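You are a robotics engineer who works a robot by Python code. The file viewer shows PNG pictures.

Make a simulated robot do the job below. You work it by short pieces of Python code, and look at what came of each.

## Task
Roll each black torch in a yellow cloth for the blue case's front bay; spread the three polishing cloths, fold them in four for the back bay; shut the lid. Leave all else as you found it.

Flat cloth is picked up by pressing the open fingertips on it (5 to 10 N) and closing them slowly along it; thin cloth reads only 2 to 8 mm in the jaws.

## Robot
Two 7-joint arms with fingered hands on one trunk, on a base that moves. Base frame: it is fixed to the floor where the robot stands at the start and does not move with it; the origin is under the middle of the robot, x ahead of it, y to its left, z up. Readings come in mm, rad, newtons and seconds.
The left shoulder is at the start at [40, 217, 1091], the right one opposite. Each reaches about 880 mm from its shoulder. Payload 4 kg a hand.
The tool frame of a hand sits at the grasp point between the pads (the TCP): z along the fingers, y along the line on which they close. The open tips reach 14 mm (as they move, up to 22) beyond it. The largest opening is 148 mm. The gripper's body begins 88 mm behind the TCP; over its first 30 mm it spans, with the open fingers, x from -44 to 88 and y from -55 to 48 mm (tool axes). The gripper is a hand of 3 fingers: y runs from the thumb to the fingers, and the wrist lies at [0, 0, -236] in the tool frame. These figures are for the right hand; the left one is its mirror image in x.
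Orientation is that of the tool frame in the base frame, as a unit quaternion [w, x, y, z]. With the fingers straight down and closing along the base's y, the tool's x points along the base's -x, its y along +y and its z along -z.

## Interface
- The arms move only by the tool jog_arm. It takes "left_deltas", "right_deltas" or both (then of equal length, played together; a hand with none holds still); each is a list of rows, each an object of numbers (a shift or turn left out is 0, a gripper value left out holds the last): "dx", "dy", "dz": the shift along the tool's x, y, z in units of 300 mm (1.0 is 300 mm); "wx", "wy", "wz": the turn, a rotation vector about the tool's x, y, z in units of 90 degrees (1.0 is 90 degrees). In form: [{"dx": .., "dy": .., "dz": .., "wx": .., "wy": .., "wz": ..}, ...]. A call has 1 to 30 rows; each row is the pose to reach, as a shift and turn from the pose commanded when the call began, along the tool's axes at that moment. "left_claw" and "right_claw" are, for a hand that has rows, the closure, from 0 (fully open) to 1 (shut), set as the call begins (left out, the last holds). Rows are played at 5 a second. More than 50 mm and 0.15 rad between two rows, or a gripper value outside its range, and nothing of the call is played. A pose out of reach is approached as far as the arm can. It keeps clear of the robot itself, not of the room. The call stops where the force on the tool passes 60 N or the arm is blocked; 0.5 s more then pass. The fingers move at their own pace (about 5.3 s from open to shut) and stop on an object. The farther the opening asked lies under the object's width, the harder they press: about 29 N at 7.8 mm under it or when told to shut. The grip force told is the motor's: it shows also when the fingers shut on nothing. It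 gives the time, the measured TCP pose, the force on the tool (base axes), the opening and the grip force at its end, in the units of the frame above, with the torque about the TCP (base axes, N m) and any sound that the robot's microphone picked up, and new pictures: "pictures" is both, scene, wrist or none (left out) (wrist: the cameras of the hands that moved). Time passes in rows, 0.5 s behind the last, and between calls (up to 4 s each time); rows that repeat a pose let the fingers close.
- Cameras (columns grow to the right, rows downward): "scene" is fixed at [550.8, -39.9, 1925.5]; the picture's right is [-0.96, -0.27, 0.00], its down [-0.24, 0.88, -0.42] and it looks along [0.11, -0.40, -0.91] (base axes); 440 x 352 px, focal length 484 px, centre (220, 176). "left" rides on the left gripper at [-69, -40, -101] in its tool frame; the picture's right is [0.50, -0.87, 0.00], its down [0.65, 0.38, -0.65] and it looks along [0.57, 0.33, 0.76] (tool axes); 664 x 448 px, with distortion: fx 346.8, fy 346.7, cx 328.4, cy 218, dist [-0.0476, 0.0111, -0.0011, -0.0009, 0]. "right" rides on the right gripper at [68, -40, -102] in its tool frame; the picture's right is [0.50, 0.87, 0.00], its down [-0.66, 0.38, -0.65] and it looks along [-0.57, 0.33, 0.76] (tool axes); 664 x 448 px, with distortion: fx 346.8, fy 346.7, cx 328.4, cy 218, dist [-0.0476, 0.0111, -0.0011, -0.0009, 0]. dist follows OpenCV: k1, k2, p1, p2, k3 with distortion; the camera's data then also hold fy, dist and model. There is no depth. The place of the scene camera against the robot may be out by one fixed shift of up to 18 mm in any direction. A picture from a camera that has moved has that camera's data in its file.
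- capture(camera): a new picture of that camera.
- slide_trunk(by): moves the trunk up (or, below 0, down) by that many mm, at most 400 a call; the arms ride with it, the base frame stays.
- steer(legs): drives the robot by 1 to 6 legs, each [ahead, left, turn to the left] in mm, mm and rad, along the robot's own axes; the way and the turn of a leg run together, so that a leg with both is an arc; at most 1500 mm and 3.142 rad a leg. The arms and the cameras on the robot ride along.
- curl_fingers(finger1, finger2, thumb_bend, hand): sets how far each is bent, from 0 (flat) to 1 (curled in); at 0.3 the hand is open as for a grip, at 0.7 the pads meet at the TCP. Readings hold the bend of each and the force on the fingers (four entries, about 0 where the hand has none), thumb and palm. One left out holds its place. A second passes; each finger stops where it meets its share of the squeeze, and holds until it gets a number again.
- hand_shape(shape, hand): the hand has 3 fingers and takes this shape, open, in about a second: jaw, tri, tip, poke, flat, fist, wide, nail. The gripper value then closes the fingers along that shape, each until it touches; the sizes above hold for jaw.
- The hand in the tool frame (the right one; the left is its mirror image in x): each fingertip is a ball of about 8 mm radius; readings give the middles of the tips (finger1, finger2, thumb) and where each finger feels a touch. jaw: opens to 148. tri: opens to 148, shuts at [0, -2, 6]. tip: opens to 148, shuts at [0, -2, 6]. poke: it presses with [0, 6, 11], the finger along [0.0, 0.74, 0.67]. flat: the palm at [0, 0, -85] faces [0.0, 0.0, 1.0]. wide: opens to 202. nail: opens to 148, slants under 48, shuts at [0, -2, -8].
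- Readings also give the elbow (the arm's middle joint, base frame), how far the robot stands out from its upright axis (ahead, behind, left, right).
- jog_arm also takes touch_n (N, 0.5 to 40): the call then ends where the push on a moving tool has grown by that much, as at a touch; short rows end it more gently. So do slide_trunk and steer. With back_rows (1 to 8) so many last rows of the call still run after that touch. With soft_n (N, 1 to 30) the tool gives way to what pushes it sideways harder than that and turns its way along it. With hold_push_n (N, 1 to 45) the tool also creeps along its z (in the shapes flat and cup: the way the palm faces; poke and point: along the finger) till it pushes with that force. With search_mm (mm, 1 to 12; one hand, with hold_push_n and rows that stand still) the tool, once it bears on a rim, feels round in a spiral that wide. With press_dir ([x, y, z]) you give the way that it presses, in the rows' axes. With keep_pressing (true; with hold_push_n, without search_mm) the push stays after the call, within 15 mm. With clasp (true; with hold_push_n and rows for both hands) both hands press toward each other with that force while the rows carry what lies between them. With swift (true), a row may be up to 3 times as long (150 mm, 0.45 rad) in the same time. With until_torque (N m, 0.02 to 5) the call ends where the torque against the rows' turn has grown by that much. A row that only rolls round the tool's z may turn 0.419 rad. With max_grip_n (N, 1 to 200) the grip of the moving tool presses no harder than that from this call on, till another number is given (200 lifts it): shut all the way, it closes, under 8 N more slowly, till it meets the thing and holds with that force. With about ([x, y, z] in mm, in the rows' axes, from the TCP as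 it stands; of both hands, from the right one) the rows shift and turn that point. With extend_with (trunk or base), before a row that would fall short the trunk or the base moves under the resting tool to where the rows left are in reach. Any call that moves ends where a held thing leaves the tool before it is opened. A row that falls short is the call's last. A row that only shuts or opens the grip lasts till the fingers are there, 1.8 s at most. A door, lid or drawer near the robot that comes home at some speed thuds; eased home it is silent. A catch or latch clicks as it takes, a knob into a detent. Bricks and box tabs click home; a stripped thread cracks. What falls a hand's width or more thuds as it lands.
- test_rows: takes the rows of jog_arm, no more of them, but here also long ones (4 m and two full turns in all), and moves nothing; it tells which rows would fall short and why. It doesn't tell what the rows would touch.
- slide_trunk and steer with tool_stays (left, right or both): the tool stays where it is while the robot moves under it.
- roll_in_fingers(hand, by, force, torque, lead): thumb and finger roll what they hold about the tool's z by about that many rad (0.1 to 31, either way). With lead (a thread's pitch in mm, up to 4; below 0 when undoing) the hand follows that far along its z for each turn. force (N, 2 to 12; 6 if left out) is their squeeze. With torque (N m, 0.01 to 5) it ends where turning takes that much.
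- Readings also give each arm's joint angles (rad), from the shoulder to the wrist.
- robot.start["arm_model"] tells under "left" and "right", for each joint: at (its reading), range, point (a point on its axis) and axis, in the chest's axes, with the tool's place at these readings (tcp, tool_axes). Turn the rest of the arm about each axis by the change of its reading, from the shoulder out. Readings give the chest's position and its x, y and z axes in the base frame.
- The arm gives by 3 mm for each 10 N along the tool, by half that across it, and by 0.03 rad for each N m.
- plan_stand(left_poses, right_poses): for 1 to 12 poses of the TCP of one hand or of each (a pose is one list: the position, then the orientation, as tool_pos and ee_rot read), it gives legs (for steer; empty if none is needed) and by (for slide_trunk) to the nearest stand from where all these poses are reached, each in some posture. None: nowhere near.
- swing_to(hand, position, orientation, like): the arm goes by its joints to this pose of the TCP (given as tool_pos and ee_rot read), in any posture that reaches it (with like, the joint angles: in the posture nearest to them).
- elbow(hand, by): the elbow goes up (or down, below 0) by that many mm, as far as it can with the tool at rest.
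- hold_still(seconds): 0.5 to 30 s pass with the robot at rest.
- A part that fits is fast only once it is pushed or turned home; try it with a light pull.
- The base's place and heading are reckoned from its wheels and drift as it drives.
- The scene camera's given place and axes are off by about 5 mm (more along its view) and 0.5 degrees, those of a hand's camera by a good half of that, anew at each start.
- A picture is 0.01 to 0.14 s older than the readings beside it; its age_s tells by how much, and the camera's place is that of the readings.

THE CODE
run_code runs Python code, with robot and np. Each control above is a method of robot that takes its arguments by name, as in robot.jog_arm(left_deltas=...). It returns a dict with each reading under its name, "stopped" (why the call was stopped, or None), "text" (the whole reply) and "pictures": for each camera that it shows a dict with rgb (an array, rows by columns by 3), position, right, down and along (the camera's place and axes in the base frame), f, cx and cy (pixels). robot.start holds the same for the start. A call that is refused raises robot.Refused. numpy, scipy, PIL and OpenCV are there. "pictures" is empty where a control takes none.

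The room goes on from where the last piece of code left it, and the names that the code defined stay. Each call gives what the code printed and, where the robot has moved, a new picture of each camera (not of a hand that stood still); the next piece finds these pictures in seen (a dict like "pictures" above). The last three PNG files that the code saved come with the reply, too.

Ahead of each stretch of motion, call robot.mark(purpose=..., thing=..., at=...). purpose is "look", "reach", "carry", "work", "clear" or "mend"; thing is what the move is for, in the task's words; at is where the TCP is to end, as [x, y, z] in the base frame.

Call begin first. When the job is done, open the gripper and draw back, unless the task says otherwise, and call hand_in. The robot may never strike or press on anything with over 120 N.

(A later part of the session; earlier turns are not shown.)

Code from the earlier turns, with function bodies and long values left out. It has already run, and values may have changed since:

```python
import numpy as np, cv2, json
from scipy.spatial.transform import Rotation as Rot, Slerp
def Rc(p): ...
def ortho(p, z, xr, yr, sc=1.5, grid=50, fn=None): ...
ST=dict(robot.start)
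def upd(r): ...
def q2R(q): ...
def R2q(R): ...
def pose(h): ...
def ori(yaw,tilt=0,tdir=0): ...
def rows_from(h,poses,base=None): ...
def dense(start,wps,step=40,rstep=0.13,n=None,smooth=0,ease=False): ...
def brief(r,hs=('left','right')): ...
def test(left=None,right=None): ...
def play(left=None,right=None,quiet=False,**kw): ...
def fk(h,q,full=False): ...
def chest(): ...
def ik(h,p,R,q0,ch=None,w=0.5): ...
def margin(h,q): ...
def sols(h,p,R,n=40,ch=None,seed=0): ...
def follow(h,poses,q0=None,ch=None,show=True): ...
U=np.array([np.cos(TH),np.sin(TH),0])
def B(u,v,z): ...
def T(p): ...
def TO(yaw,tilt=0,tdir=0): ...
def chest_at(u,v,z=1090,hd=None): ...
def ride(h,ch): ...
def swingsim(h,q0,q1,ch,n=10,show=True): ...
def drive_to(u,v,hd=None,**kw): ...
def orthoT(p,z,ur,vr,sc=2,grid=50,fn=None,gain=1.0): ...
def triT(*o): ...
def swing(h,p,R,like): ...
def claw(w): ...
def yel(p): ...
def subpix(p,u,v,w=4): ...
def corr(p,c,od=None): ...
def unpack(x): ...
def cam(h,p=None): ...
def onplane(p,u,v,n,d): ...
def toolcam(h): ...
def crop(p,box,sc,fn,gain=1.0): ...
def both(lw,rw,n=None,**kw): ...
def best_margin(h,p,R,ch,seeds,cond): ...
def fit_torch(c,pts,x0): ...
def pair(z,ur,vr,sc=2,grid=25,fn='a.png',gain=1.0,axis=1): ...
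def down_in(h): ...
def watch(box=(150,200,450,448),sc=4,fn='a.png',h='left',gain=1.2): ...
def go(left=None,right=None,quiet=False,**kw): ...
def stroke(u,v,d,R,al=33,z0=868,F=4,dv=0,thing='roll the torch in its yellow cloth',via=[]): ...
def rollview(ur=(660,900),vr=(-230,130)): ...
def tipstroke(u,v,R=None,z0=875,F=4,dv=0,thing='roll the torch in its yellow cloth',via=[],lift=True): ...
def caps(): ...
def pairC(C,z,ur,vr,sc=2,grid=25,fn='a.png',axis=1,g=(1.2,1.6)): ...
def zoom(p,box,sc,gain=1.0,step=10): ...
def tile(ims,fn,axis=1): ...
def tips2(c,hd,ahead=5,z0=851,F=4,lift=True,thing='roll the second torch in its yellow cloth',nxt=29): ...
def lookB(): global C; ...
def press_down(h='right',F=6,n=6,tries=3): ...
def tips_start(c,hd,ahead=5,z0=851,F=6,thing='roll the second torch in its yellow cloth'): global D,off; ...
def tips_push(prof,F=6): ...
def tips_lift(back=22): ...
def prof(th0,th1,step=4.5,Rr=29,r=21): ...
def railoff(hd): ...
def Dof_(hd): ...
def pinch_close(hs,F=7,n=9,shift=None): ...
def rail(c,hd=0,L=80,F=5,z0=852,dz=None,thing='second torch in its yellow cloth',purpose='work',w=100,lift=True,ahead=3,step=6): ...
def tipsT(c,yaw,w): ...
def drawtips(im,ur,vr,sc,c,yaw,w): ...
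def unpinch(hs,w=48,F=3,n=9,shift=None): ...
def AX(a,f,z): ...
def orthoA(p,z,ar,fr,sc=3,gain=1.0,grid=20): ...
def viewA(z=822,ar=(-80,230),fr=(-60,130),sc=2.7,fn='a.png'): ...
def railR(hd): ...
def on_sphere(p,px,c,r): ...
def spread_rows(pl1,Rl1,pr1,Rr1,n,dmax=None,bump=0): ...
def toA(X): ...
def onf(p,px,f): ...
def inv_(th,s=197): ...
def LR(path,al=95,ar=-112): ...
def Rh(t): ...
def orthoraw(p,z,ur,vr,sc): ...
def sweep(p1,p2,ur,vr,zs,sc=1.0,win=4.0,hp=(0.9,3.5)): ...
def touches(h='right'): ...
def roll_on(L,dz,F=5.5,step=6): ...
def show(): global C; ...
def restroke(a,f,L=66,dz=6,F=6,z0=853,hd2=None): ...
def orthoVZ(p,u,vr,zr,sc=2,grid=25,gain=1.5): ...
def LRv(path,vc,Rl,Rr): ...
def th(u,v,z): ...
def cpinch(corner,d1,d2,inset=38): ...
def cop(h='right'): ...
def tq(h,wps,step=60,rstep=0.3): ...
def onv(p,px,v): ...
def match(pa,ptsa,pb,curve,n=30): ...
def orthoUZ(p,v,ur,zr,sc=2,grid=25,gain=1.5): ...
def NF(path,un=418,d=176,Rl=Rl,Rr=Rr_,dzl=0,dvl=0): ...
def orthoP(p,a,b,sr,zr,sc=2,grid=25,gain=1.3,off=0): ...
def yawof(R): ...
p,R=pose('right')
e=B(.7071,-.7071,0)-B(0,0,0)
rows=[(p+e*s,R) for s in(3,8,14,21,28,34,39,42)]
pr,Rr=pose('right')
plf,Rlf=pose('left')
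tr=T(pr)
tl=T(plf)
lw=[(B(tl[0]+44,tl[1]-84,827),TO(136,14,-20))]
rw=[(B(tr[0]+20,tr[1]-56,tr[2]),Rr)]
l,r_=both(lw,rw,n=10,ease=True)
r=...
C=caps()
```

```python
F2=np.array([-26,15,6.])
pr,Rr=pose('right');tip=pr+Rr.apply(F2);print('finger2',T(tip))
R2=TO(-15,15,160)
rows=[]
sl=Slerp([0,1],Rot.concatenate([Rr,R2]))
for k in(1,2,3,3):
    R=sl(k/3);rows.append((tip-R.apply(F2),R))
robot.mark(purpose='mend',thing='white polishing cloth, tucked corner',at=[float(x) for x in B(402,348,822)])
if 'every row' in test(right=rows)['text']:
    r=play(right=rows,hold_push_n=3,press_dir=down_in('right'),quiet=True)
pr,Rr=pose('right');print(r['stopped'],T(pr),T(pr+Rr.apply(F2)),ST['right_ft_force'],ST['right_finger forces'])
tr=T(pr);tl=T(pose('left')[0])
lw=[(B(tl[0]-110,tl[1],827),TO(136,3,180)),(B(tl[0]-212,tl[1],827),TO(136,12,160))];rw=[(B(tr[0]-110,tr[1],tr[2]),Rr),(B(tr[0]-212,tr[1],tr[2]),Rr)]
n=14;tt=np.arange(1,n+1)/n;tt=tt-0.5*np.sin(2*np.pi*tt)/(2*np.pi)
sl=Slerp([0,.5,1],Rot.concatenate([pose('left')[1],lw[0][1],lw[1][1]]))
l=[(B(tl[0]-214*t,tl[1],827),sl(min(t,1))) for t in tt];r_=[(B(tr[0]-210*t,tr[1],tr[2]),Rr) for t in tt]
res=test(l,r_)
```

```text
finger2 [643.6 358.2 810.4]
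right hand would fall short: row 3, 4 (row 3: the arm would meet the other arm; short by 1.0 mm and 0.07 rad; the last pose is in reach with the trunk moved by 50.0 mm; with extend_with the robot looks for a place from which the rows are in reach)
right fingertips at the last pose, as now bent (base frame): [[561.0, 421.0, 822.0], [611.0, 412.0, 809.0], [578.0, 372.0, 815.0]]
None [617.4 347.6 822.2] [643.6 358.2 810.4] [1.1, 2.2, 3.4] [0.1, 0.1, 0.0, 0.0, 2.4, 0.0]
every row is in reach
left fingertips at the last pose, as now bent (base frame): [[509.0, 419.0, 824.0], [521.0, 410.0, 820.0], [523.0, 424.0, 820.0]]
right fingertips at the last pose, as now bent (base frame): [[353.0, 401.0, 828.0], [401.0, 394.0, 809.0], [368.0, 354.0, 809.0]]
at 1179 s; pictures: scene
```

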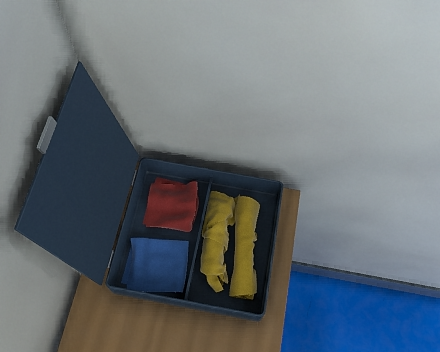

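```python
pr,Rr=pose('right');tip=T(pr+Rr.apply(F2));tl=T(pose('left')[0])
R2=TO(-15,18,150);RL2=TO(136,16,200)
sr=Slerp([0,1],Rot.concatenate([Rr,R2]));sl=Slerp([0,1],Rot.concatenate([pose('left')[1],RL2]))
n=15;tt=np.arange(1,n+1)/n;tt=tt-0.5*np.sin(2*np.pi*tt)/(2*np.pi)
l=[];r_=[]
for t in tt:
    a=min(1,t/.7);b=np.clip((t-.35)/.45,0,1);R=sr(b)
    l.append((B(tl[0]-214*t,tl[1],828),sl(a)))
    r_.append((B(tip[0]-212*t,tip[1],tip[2]-0.9*b)-R.apply(F2),R))
res=test(l,r_)
for x in ([26,15,6],[0,-30,6],F2): print(T(r_[-1][0]+R2.apply(x)))
if 'every row' in res['text']:
    r=go(l,r_)
    C=caps()
    pairC(C,803,(320,640),(180,500),2,25,'a.png',g=(1.1,1.3))
```

```text
every row is in reach
left fingertips at the last pose, as now bent (base frame): [[509.0, 418.0, 825.0], [521.0, 409.0, 822.0], [523.0, 423.0, 820.0]]
right fingertips at the last pose, as now bent (base frame): [[350.0, 402.0, 823.0], [399.0, 394.0, 808.0], [366.0, 354.0, 812.0]]
[383.5 370.4 825. ]
[395.4 321.1 813.6]
[431.6 358.2 809.5]
t 1182.5 stopped None
left pos [518.7 418.2 827.7] z [-0.25, -0.12, -0.96] y [-0.6, -0.76, 0.25] F [-1.0, 0.0, -0.4] w 1.3 gf 28.8 ff [0.1, 0.0, 0.1, 0.0, 0.0, 0.0] q [1.178, 0.234, -1.417, 1.47, -2.3, 1.923, 1.393] elb [427.0, 686.0, 1064.0]
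right pos [373.9 382.5 821.3] z [-0.27, 0.13, -0.95] y [0.19, 0.98, 0.08] F [1.7, 0.8, 3.5] w 44.2 gf 0.0 ff [0.0, 1.4, 0.0, 0.0, 0.1, 0.1] q [0.85, 0.386, -1.229, 2.089, 2.025, -2.176, 1.011] elb [408.0, 82.0, 975.0]
  > left joints allow a turn about the tool's z of: [4.538, -1.92]
  > right joints allow a turn about the tool's z of: [2.094, -4.363]
at 1183 s; pictures: scene, right, left, a.png
```

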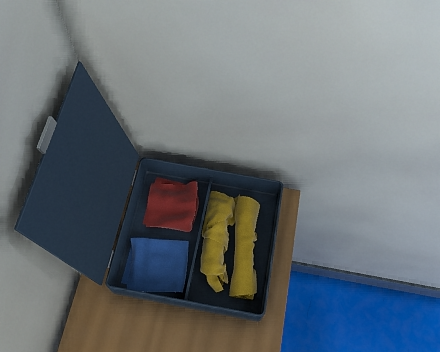

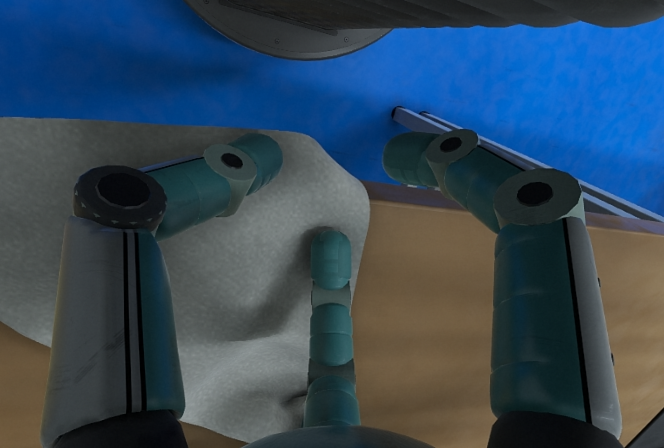

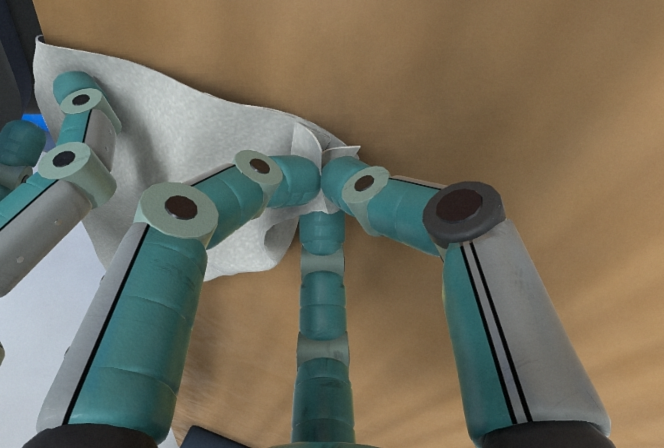

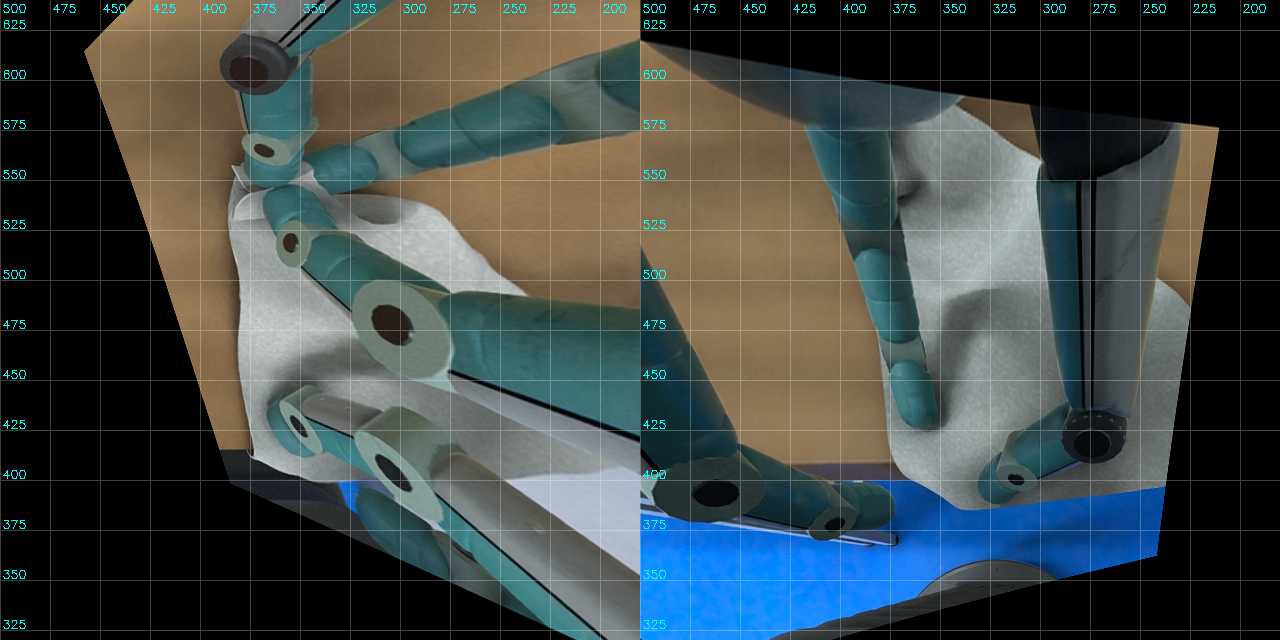

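```python
Cp=C
(plf,Rlf),(pr,Rr)=pose('left'),pose('right')
l=[(plf-U*s,Rlf) for s in(4,9,13)];r_=[(pr-U*s,Rr) for s in(4,9,13)]
r=go(l,r_)
C=caps()
tile([zoom(C['right'],(220,100,420,280),3.2,1.8,20),zoom(C['left'],(0,10,140,190),3.6,1.3,20)],'a.png')
```

```text
t 1183.6 stopped None
left pos [506.7 416.9 828.2] z [-0.25, -0.12, -0.96] y [-0.6, -0.76, 0.25] F [-0.5, 0.3, 0.4] w 1.3 gf 28.9 ff [0.0, 0.0, 0.0, 0.1, 0.0, 0.0] q [1.168, 0.246, -1.417, 1.525, -2.311, 1.927, 1.433] elb [424.0, 690.0, 1061.0]
right pos [361.5 381.3 821.4] z [-0.27, 0.14, -0.95] y [0.19, 0.98, 0.09] F [2.3, 1.0, 4.9] w 44.2 gf 0.0 ff [0.0, 1.9, 0.1, 0.1, 0.0, 0.0] q [0.845, 0.391, -1.25, 2.131, 2.011, -2.166, 1.044] elb [407.0, 80.0, 974.0]
  > left joints allow a turn about the tool's z of: [4.538, -1.92]
  > right joints allow a turn about the tool's z of: [2.094, -4.363]
at 1184 s; pictures: scene, right, left, a.png
```

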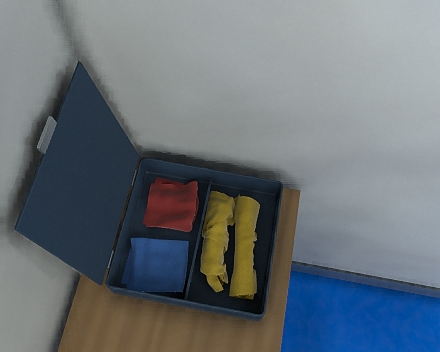

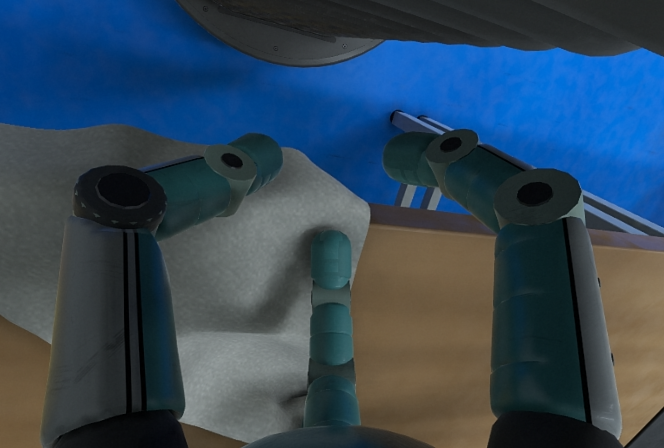

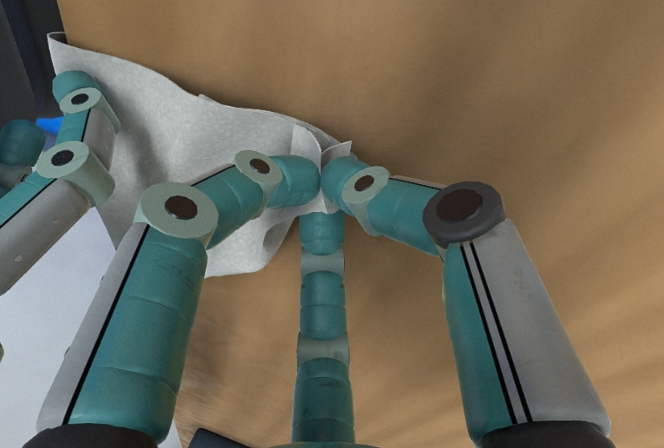

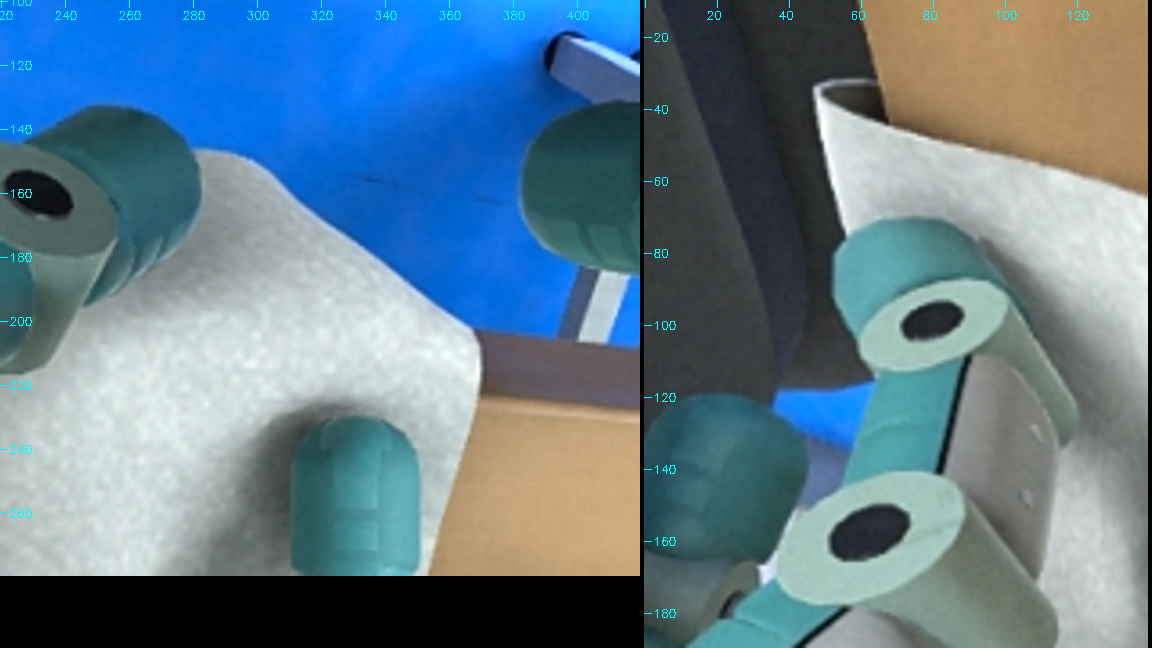

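```python
(plf,Rlf),(pr,Rr)=pose('left'),pose('right')
n=10;tt=np.arange(1,n+1)/n;tt=tt-0.5*np.sin(2*np.pi*tt)/(2*np.pi)
l=[(plf+U*80*t,Rlf) for t in tt];r_=[(pr+U*76*t,Rr) for t in tt]
robot.mark(purpose='mend',thing='white polishing cloth, tucked corner',at=[float(x) for x in r_[-1][0]])
if 'every row' in test(l,r_)['text']:
    r=go(l,r_)
C=caps()
pairC(C,803,(380,700),(180,500),2,25,'a.png',g=(1.1,1.5))
```

```text
every row is in reach
left fingertips at the last pose, as now bent (base frame): [[576.0, 423.0, 826.0], [587.0, 414.0, 823.0], [589.0, 428.0, 820.0]]
right fingertips at the last pose, as now bent (base frame): [[413.0, 408.0, 823.0], [462.0, 400.0, 807.0], [429.0, 360.0, 811.0]]
t 1186.3 stopped None
left pos [586.1 423.5 828. ] z [-0.25, -0.12, -0.96] y [-0.6, -0.76, 0.25] F [-1.6, 0.6, -0.2] w 1.3 gf 28.4 ff [0.1, 0.0, 0.0, 0.0, 0.1, 0.1] q [1.251, 0.127, -1.442, 1.101, -2.232, 1.902, 1.15] elb [442.0, 648.0, 1086.0]
right pos [436.  388.  821.6] z [-0.28, 0.14, -0.95] y [0.19, 0.98, 0.08] F [-1.2, 0.6, 4.2] w 43.7 gf 0.0 ff [0.0, 1.8, 0.0, 0.1, 0.1, 0.1] q [0.895, 0.353, -1.164, 1.871, 2.063, -2.194, 0.834] elb [421.0, 94.0, 987.0]
  > left joints allow a turn about the tool's z of: [4.189, -2.094]
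  > right joints allow a turn about the tool's z of: [2.443, -4.189]
at 1186 s; pictures: scene, right, left, a.png
```

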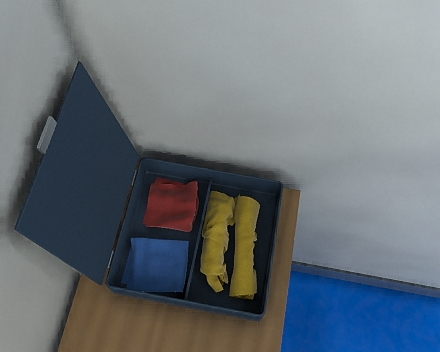

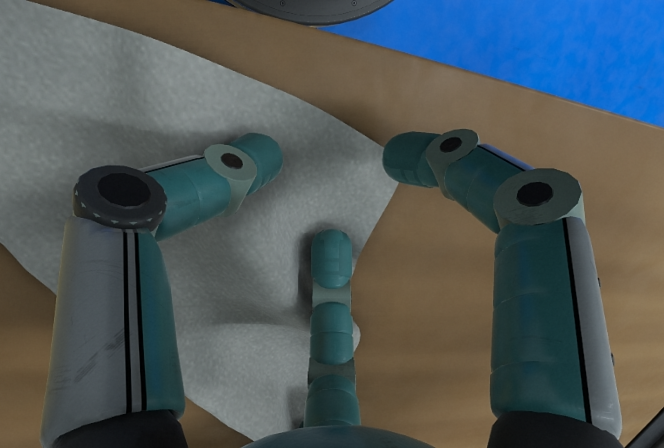

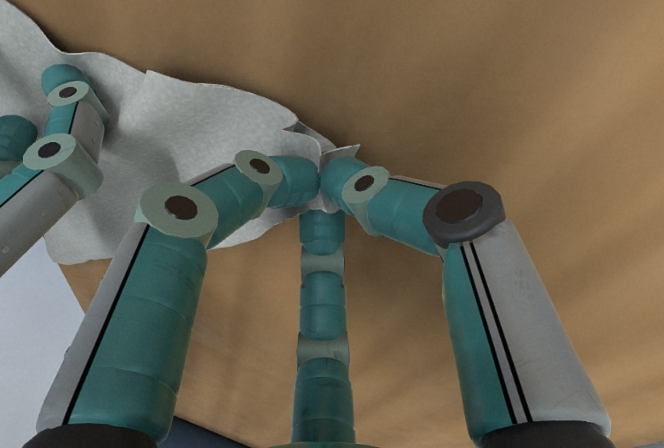

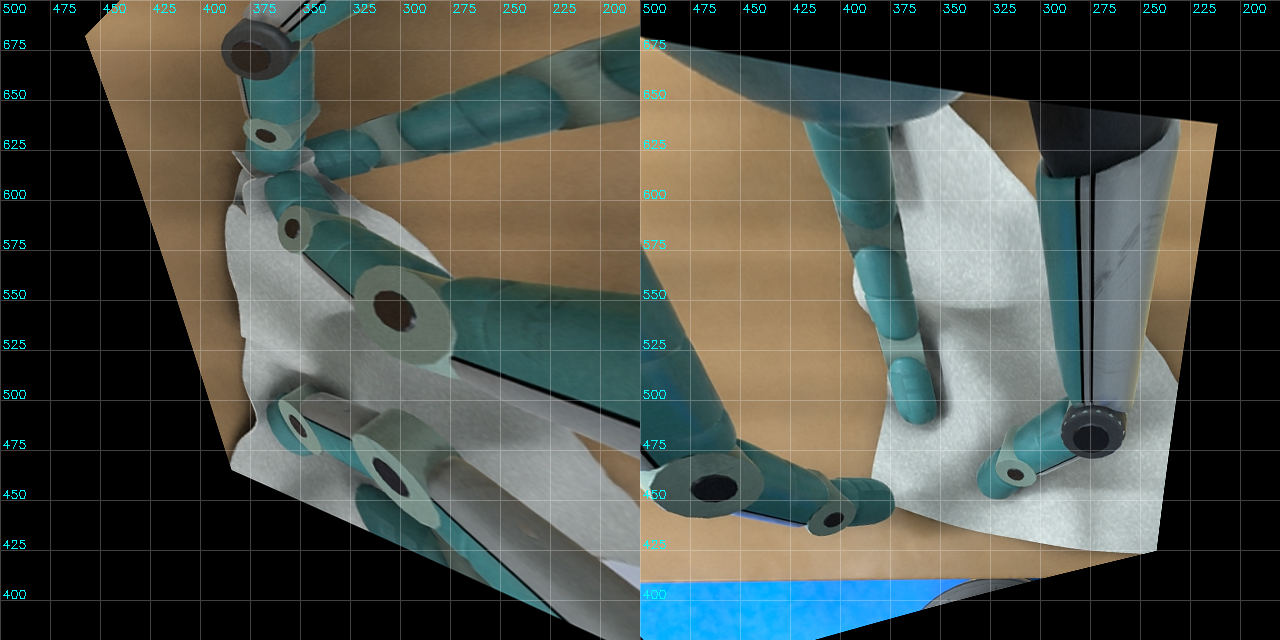

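```python
c,yw=cpinch((450,387),-12,-104);print(c,yw)
im=orthoT(C['right'],803,(410,560),(270,420),4.5,25,None,1.6);drawtips(im,(410,560),(270,420),4.5,c,-28,44)
tile([im,zoom(C['left'],(0,0,200,160),3.3,1.4,20)],'a.png')
print(tq('right',[(B(469,352,830),TO(-22,6,150)),(B(c[0],c[1],818.5),TO(-28))]))
```

```text
[470.1 354.8] [212, -28, 92]
every row is in reach
at 1186 s; pictures: scene, a.png
```

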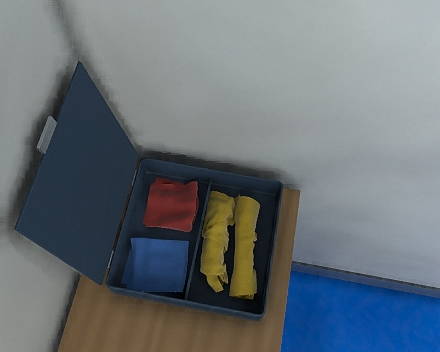

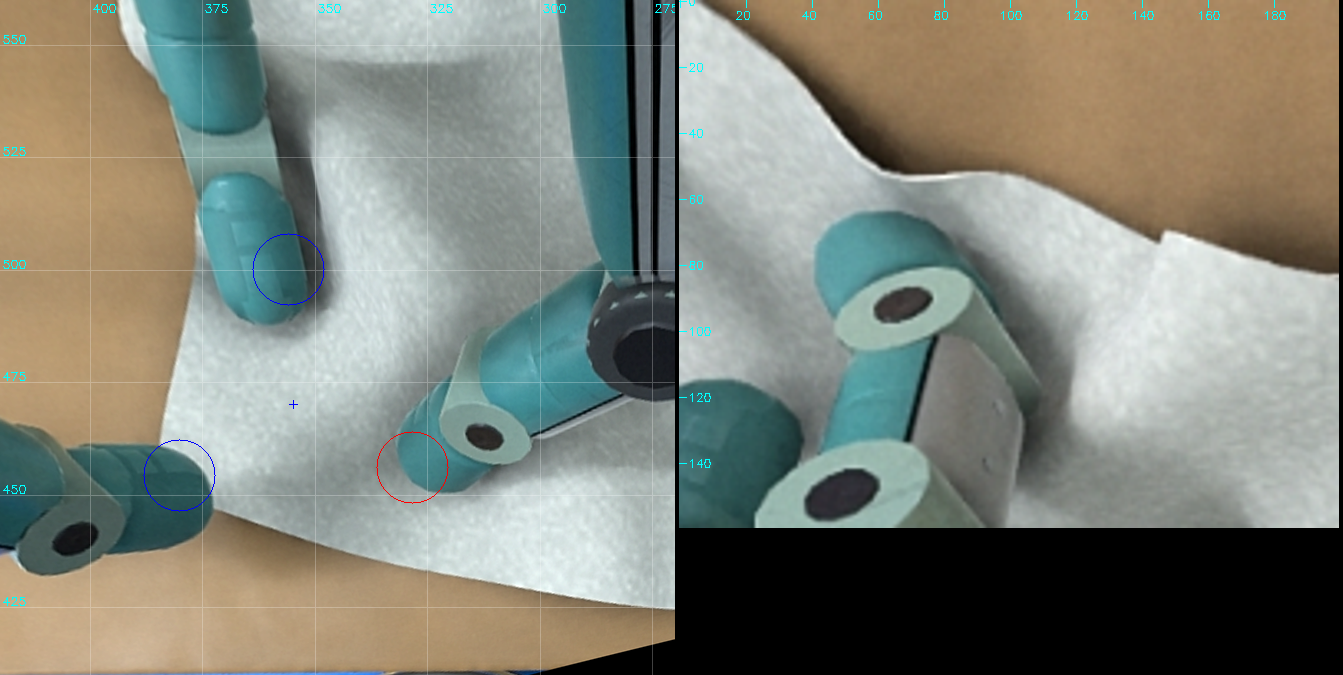

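```python
c=np.array([469.5,354.5])
robot.mark(purpose='reach',thing='white polishing cloth, near corner',at=[float(x) for x in B(c[0],c[1],815)])
rows=dense(pose('right'),[(B(468,351,824.5),TO(-20,11,150)),(B(c[0],c[1],821),TO(-28)),(B(c[0],c[1],818.5),TO(-28))],step=10,rstep=.1)
if 'every row' in test(right=rows)['text']:
    r=go(right=rows,max_grip_n=200)
    pinch_close(['right'],F=7)
C=caps()
tile([np.clip(C['left']['rgb']*1.2,0,255).astype(np.uint8),np.clip(C['right']['rgb']*1.5,0,255).astype(np.uint8)],'a.png')
```

```text
every row is in reach
right fingertips at the last pose, as now bent (base frame): [[420.0, 417.0, 810.0], [467.0, 397.0, 810.0], [427.0, 366.0, 810.0]]
t 1188.1 stopped None
right pos [438.3 393.  816.8] z [-0.0, -0.01, -1.0] y [0.39, 0.92, -0.01] F [0.1, -0.1, 0.4] w 43.9 gf 0.1 ff [0.0, 0.0, 0.0, 0.1, 0.0, 0.0] q [0.995, 0.293, -1.384, 2.011, 1.88, -2.26, 1.332] elb [440.0, 119.0, 1007.0]
  > right joints allow a turn about the tool's z of: [1.745, -4.538]
pressed [([470.1324471351611, 354.9694805905221, 815.4], [0.7, 0.3, 7.1])]
shut [([469.5600817727586, 355.31933469142973, 815.6], [-0.2, 0.2, 6.4], 1.3, 29.2)]
at 1193 s; pictures: scene, right, a.png
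```

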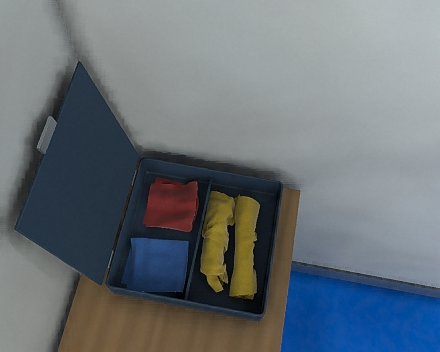

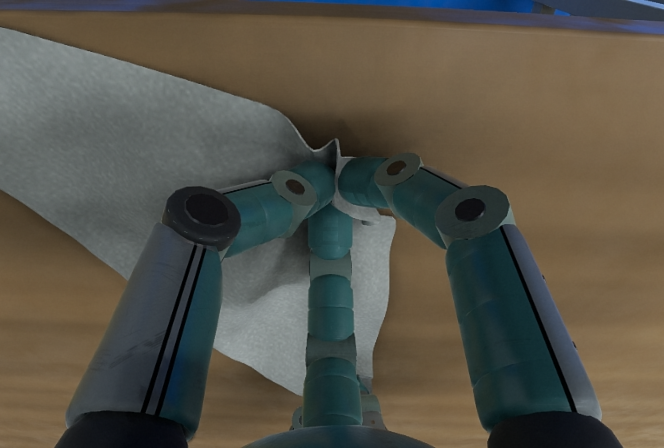

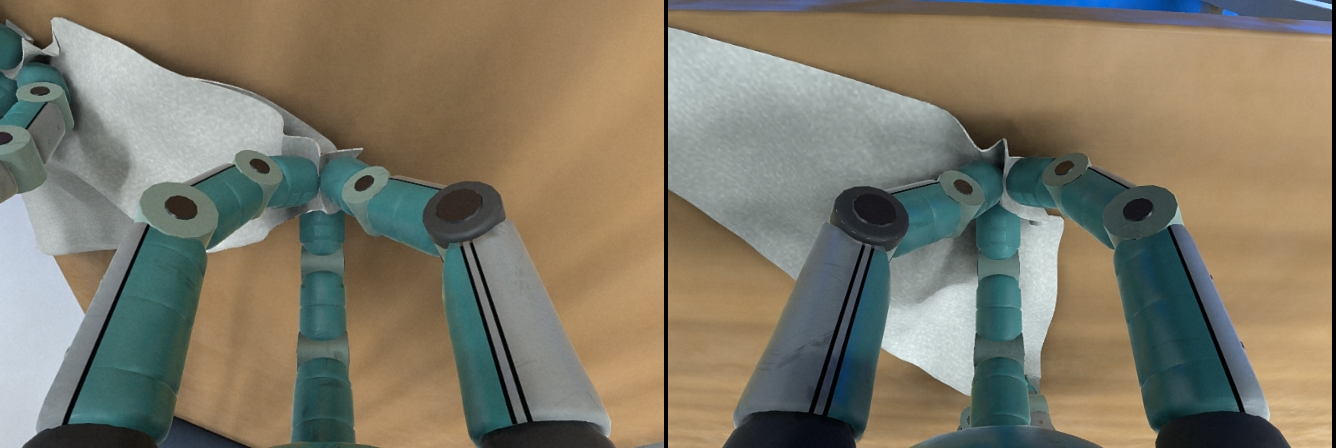

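```python
RlW,RrW=TO(132),TO(-16)
lw=[(B(621,372,838),TO(135,13,200)),(B(620,380,900),TO(133,6,200)),(B(606,430,1010),RlW),(B(598,460,1066),RlW)]
rw=[(B(469,356,830),TO(-27)),(B(463,372,898),TO(-21)),(B(443,430,1010),RrW),(B(433,460,1066),RrW)]
l=dense(pose('left'),lw[:1],n=2)+dense(lw[0],lw[1:2],n=4)+dense(lw[1],lw[2:3],n=4)+dense(lw[2],lw[3:],n=3,ease=True)
r_=dense(pose('right'),rw[:1],n=2)+dense(rw[0],rw[1:2],n=4)+dense(rw[1],rw[2:3],n=4)+dense(rw[2],rw[3:],n=3,ease=True)
print([round(np.linalg.norm(a[0]-b[0])) for a,b in zip(l,r_)])
robot.mark(purpose='work',thing='white polishing cloth (spread)',at=[float(x) for x in l[-1][0]])
if 'every row' in test(l,r_)['text']:
    r=go(l,r_)
C=caps()
tile([orthoUZ(C['left'],460,(380,680),(800,1100),2,25,1.2),orthoUZ(C['right'],460,(380,680),(800,1100),2,25,1.4)],'a.png')
```

```text
[152, 153, 154, 155, 156, 157, 159, 160, 162, 163, 164, 164, 165]
every row is in reach
left fingertips at the last pose, as now bent (base frame): [[548.0, 509.0, 1061.0], [559.0, 500.0, 1060.0], [562.0, 513.0, 1060.0]]
right fingertips at the last pose, as now bent (base frame): [[385.0, 503.0, 1057.0], [402.0, 499.0, 1057.0], [391.0, 489.0, 1057.0]]
t 1196.3 stopped None
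left pos [ 555.3  509.8 1066.7] z [-0.01, 0.01, -1.0] y [-0.69, -0.73, -0.0] F [-4.5, -0.6, 0.1] w 1.3 gf 29.4 ff [0.0, 0.0, 0.1, 0.0, 0.0, 0.0] q [1.695, 0.415, -1.407, 1.686, -2.224, 2.222, 1.234] elb [428.0, 750.0, 1247.0]
right pos [ 392.8  497.  1064.1] z [0.0, -0.01, -1.0] y [0.2, 0.98, -0.01] F [4.7, 0.2, 0.7] w 1.3 gf 29.3 ff [0.0, 0.0, 0.1, 0.0, 0.0, 0.0] q [1.674, -0.038, -1.325, 1.909, 2.532, -2.215, 1.471] elb [488.0, 243.0, 1244.0]
  > left joints allow a turn about the tool's z of: [4.363, -2.094]
  > right joints allow a turn about the tool's z of: [2.618, -4.887]
at 1196 s; pictures: scene, right, left, a.png
```

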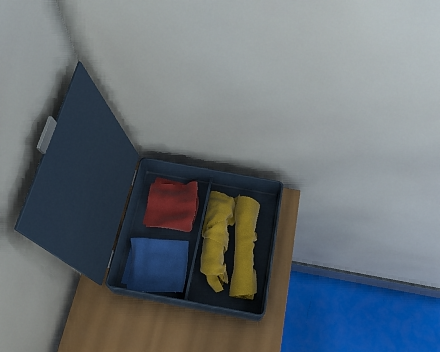

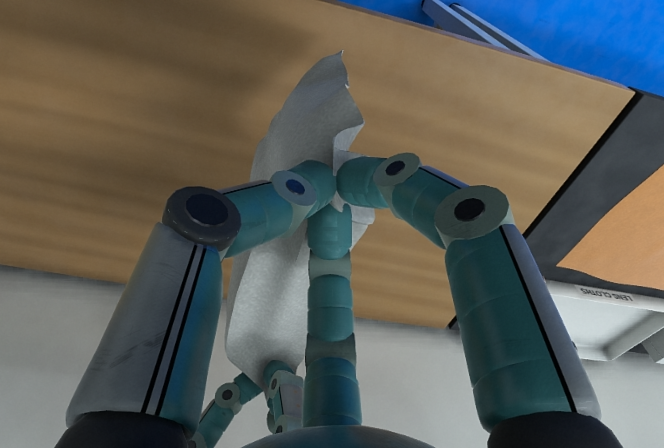

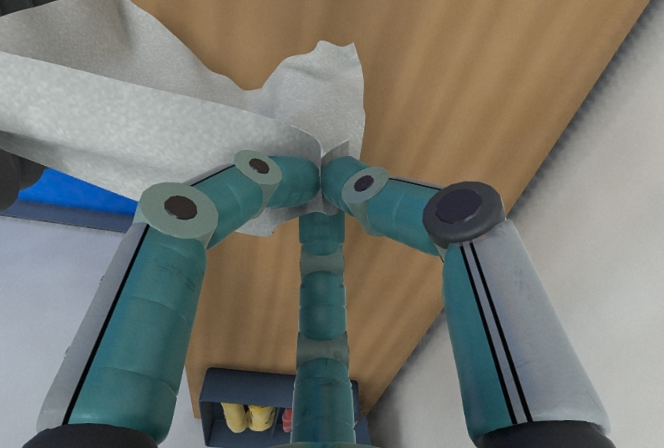

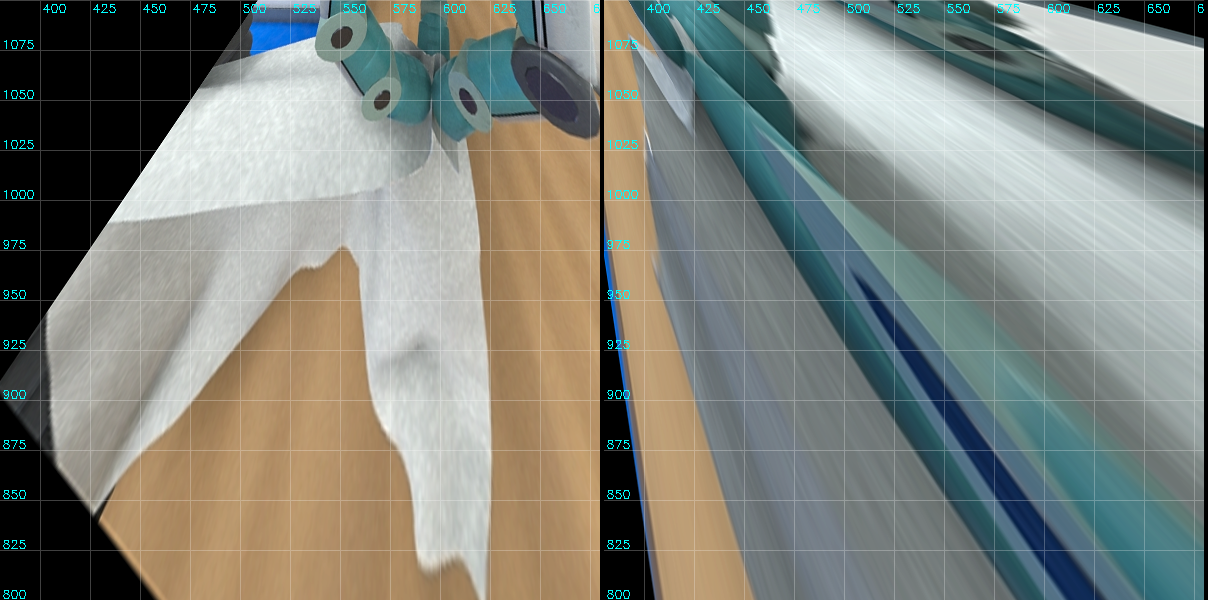

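```python
l=[(B(598+s,460,1066),RlW) for s in(0,1.5,3.5,5.5,7.5,9)];r_=[(B(434-s,460,1066),RrW) for s in(0,1.5,3.5,5.5,7.5,9)]
robot.mark(purpose='work',thing='white polishing cloth (spread)',at=[float(x) for x in l[-1][0]])
r=go(l,r_,max_grip_n=5,left_claw=1.0,right_claw=1.0)
Cp=C;C=caps()
tile([zoom(C['left'],(160,10,440,270),2.4,1.2,20),zoom(C['right'],(200,30,440,290),2.4,1.5,20)],'a.png')
```

```text
t 1198.1 stopped None
left pos [ 565.5  510.2 1066.3] z [-0.0, 0.0, -1.0] y [-0.68, -0.73, 0.0] F [-5.3, -0.4, -0.1] w 0.3 gf 4.7 ff [0.0, 0.1, 0.0, 0.0, 0.0, 0.0] q [1.695, 0.408, -1.41, 1.649, -2.227, 2.21, 1.218] elb [429.0, 748.0, 1246.9]
right pos [ 384.9  494.5 1065.5] z [0.0, 0.0, -1.0] y [0.19, 0.98, 0.0] F [5.8, 0.8, 0.1] w 0.3 gf 5.3 ff [0.0, 0.0, 0.0, 0.0, 0.1, 0.1] q [1.679, -0.035, -1.321, 1.941, 2.531, -2.196, 1.482] elb [488.0, 242.0, 1246.0]
  > left joints allow a turn about the tool's z of: [4.363, -2.094]
  > right joints allow a turn about the tool's z of: [2.618, -4.887]
at 1198 s; pictures: scene, right, left, a.png
```

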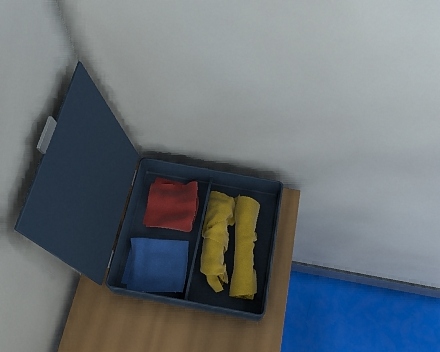

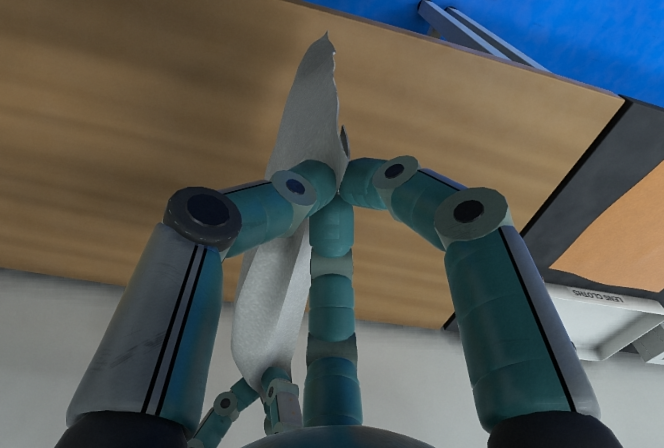

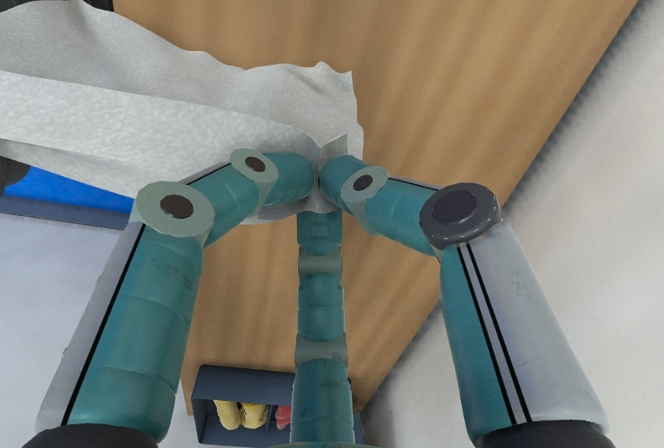

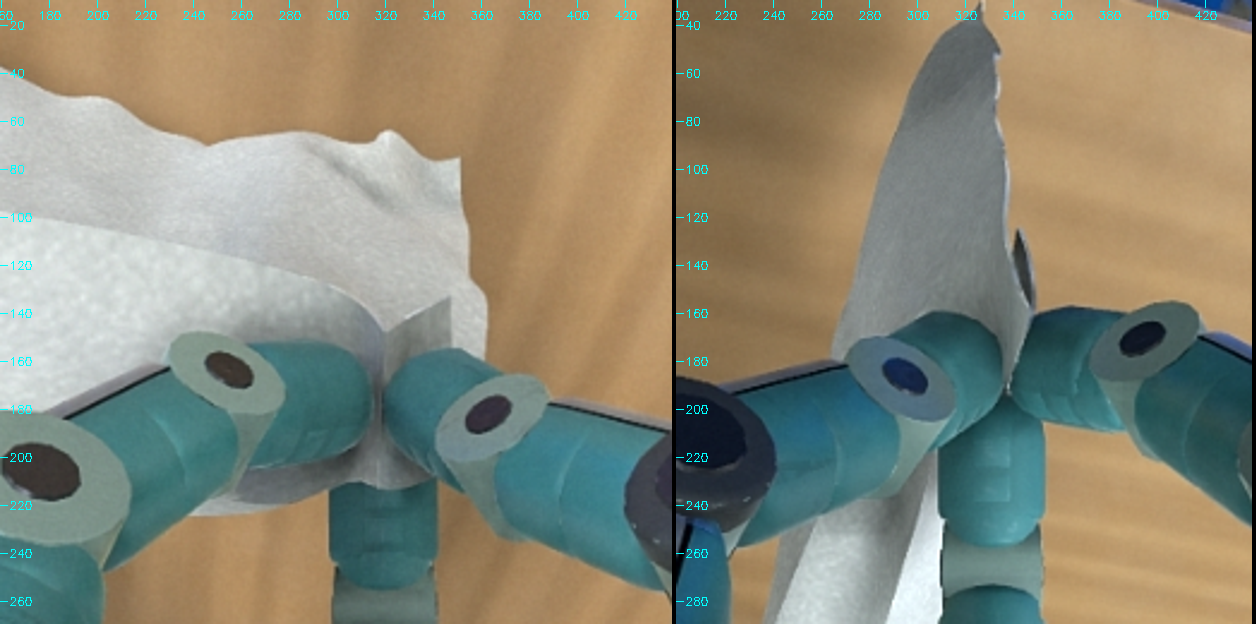

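```python
l=[(B(607-s,460,1066),RlW) for s in(1,2.5,4)];r_=[(B(425-s*.2,460,1066),RrW) for s in(1,2.5,4)]
r=go(l,r_,max_grip_n=18,left_claw=1.0,right_claw=1.0,quiet=True)
print(ST['left_ft_force'],ST['right_ft_force'],ST['left_gripper_force'],ST['right_gripper_force'],T(pose('left')[0]),T(pose('right')[0]))
path=[(459,1058),(450,1032),(370,947),(278,857),(240,832),(218,828)]
lw,rw=NF(path,413,178,RlW,RrW)
lw[0]=(lw[0][0]+U*7,RlW);rw[0]=(rw[0][0]+U*7,RrW)
l,r_=both(lw,rw,step=19,smooth=1,ease=True)
print(len(l))
robot.mark(purpose='work',thing='white polishing cloth (spread)',at=[float(x) for x in l[-1][0]])
if 'every row' in test(l,r_)['text']:
    r=go(l,r_)
C=caps()
pairC(C,803,(350,680),(160,490),2,25,'a.png',g=(1.1,1.4))
```

```text
[-5.1, -0.2, -0.4] [5.5, 0.6, 0.2] 17.5 17.7 [ 603.5  460.1 1065.8] [ 424.6  459.7 1066.3]
22
every row is in reach
left fingertips at the last pose, as now bent (base frame): [[563.0, 265.0, 823.0], [575.0, 255.0, 823.0], [578.0, 268.0, 823.0]]
right fingertips at the last pose, as now bent (base frame): [[386.0, 261.0, 820.0], [400.0, 255.0, 821.0], [391.0, 247.0, 820.0]]
t 1205.5 stopped None
left pos [571.9 262.7 829.5] z [0.0, -0.0, -1.0] y [-0.68, -0.73, -0.0] F [-4.8, -0.1, 0.3] w 0.8 gf 18.1 ff [0.1, 0.0, 0.0, 0.1, 0.0, 0.0] q [1.274, -0.251, -1.55, 1.007, -2.433, 1.803, 1.438] elb [436.0, 510.0, 1097.0]
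right pos [394.1 252.1 827.1] z [0.0, 0.01, -1.0] y [0.19, 0.98, 0.01] F [4.9, 0.7, 1.0] w 0.0 gf 18.1 ff [0.0, 0.0, 0.0, 0.0, 0.0, 0.0] q [0.878, 0.702, -1.292, 2.4, 1.874, -2.258, 1.075] elb [382.0, -23.0, 1014.0]
  > left joints allow a turn about the tool's z of: [4.538, -1.745]
  > right joints allow a turn about the tool's z of: [1.92, -4.363]
at 1205 s; pictures: scene, right, left, a.png
```

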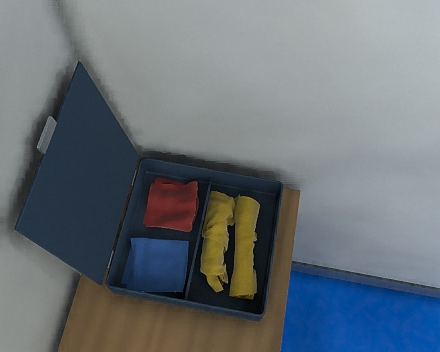

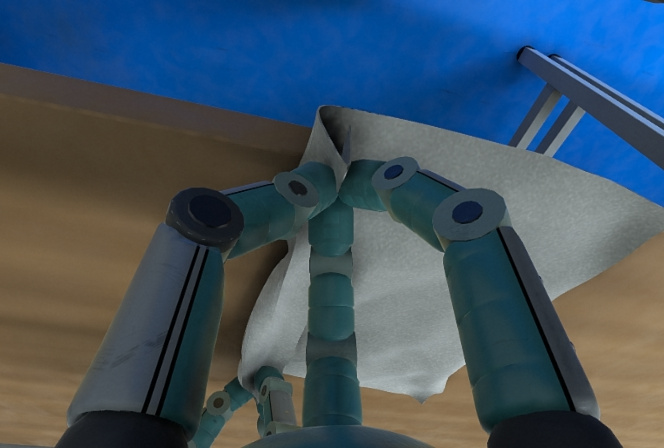

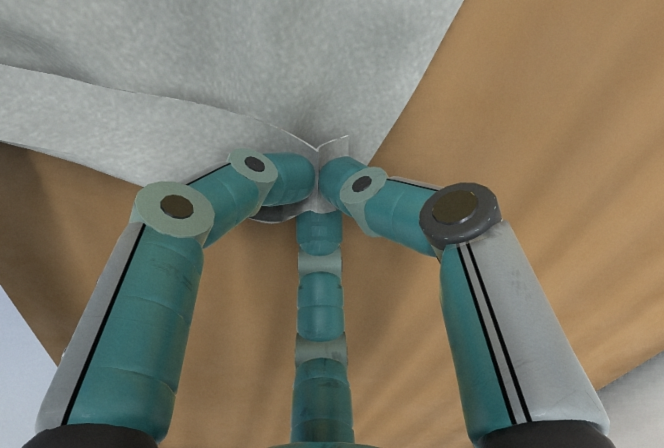

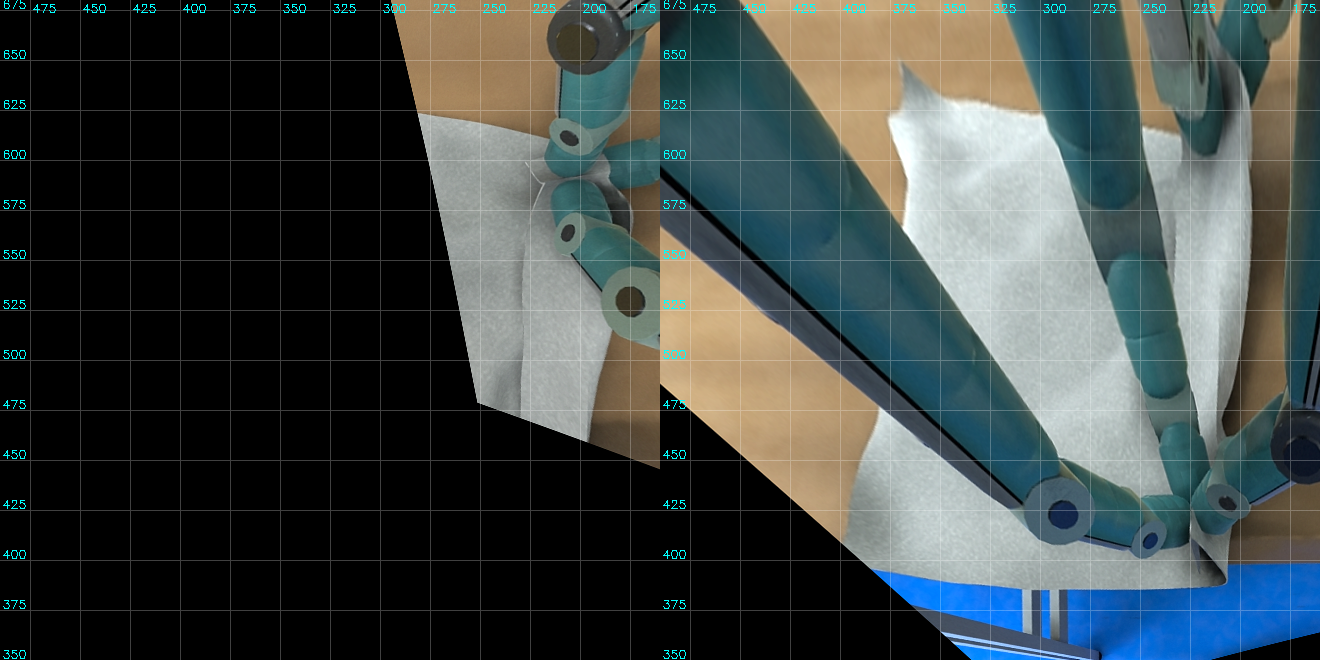

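```python
tile([zoom(C['right'],(340,300,520,420),4.5,1.6,20),zoom(C['right'],(520,150,664,330),3.5,1.6,20)],'a.png')
tile([zoom(C['right'],(220,80,400,400),2.6,1.6,20),zoom(C['left'],(200,100,420,260),3.6,1.2,20)],'b.png')
```

```text
at 1205 s; pictures: a.png, b.png
```

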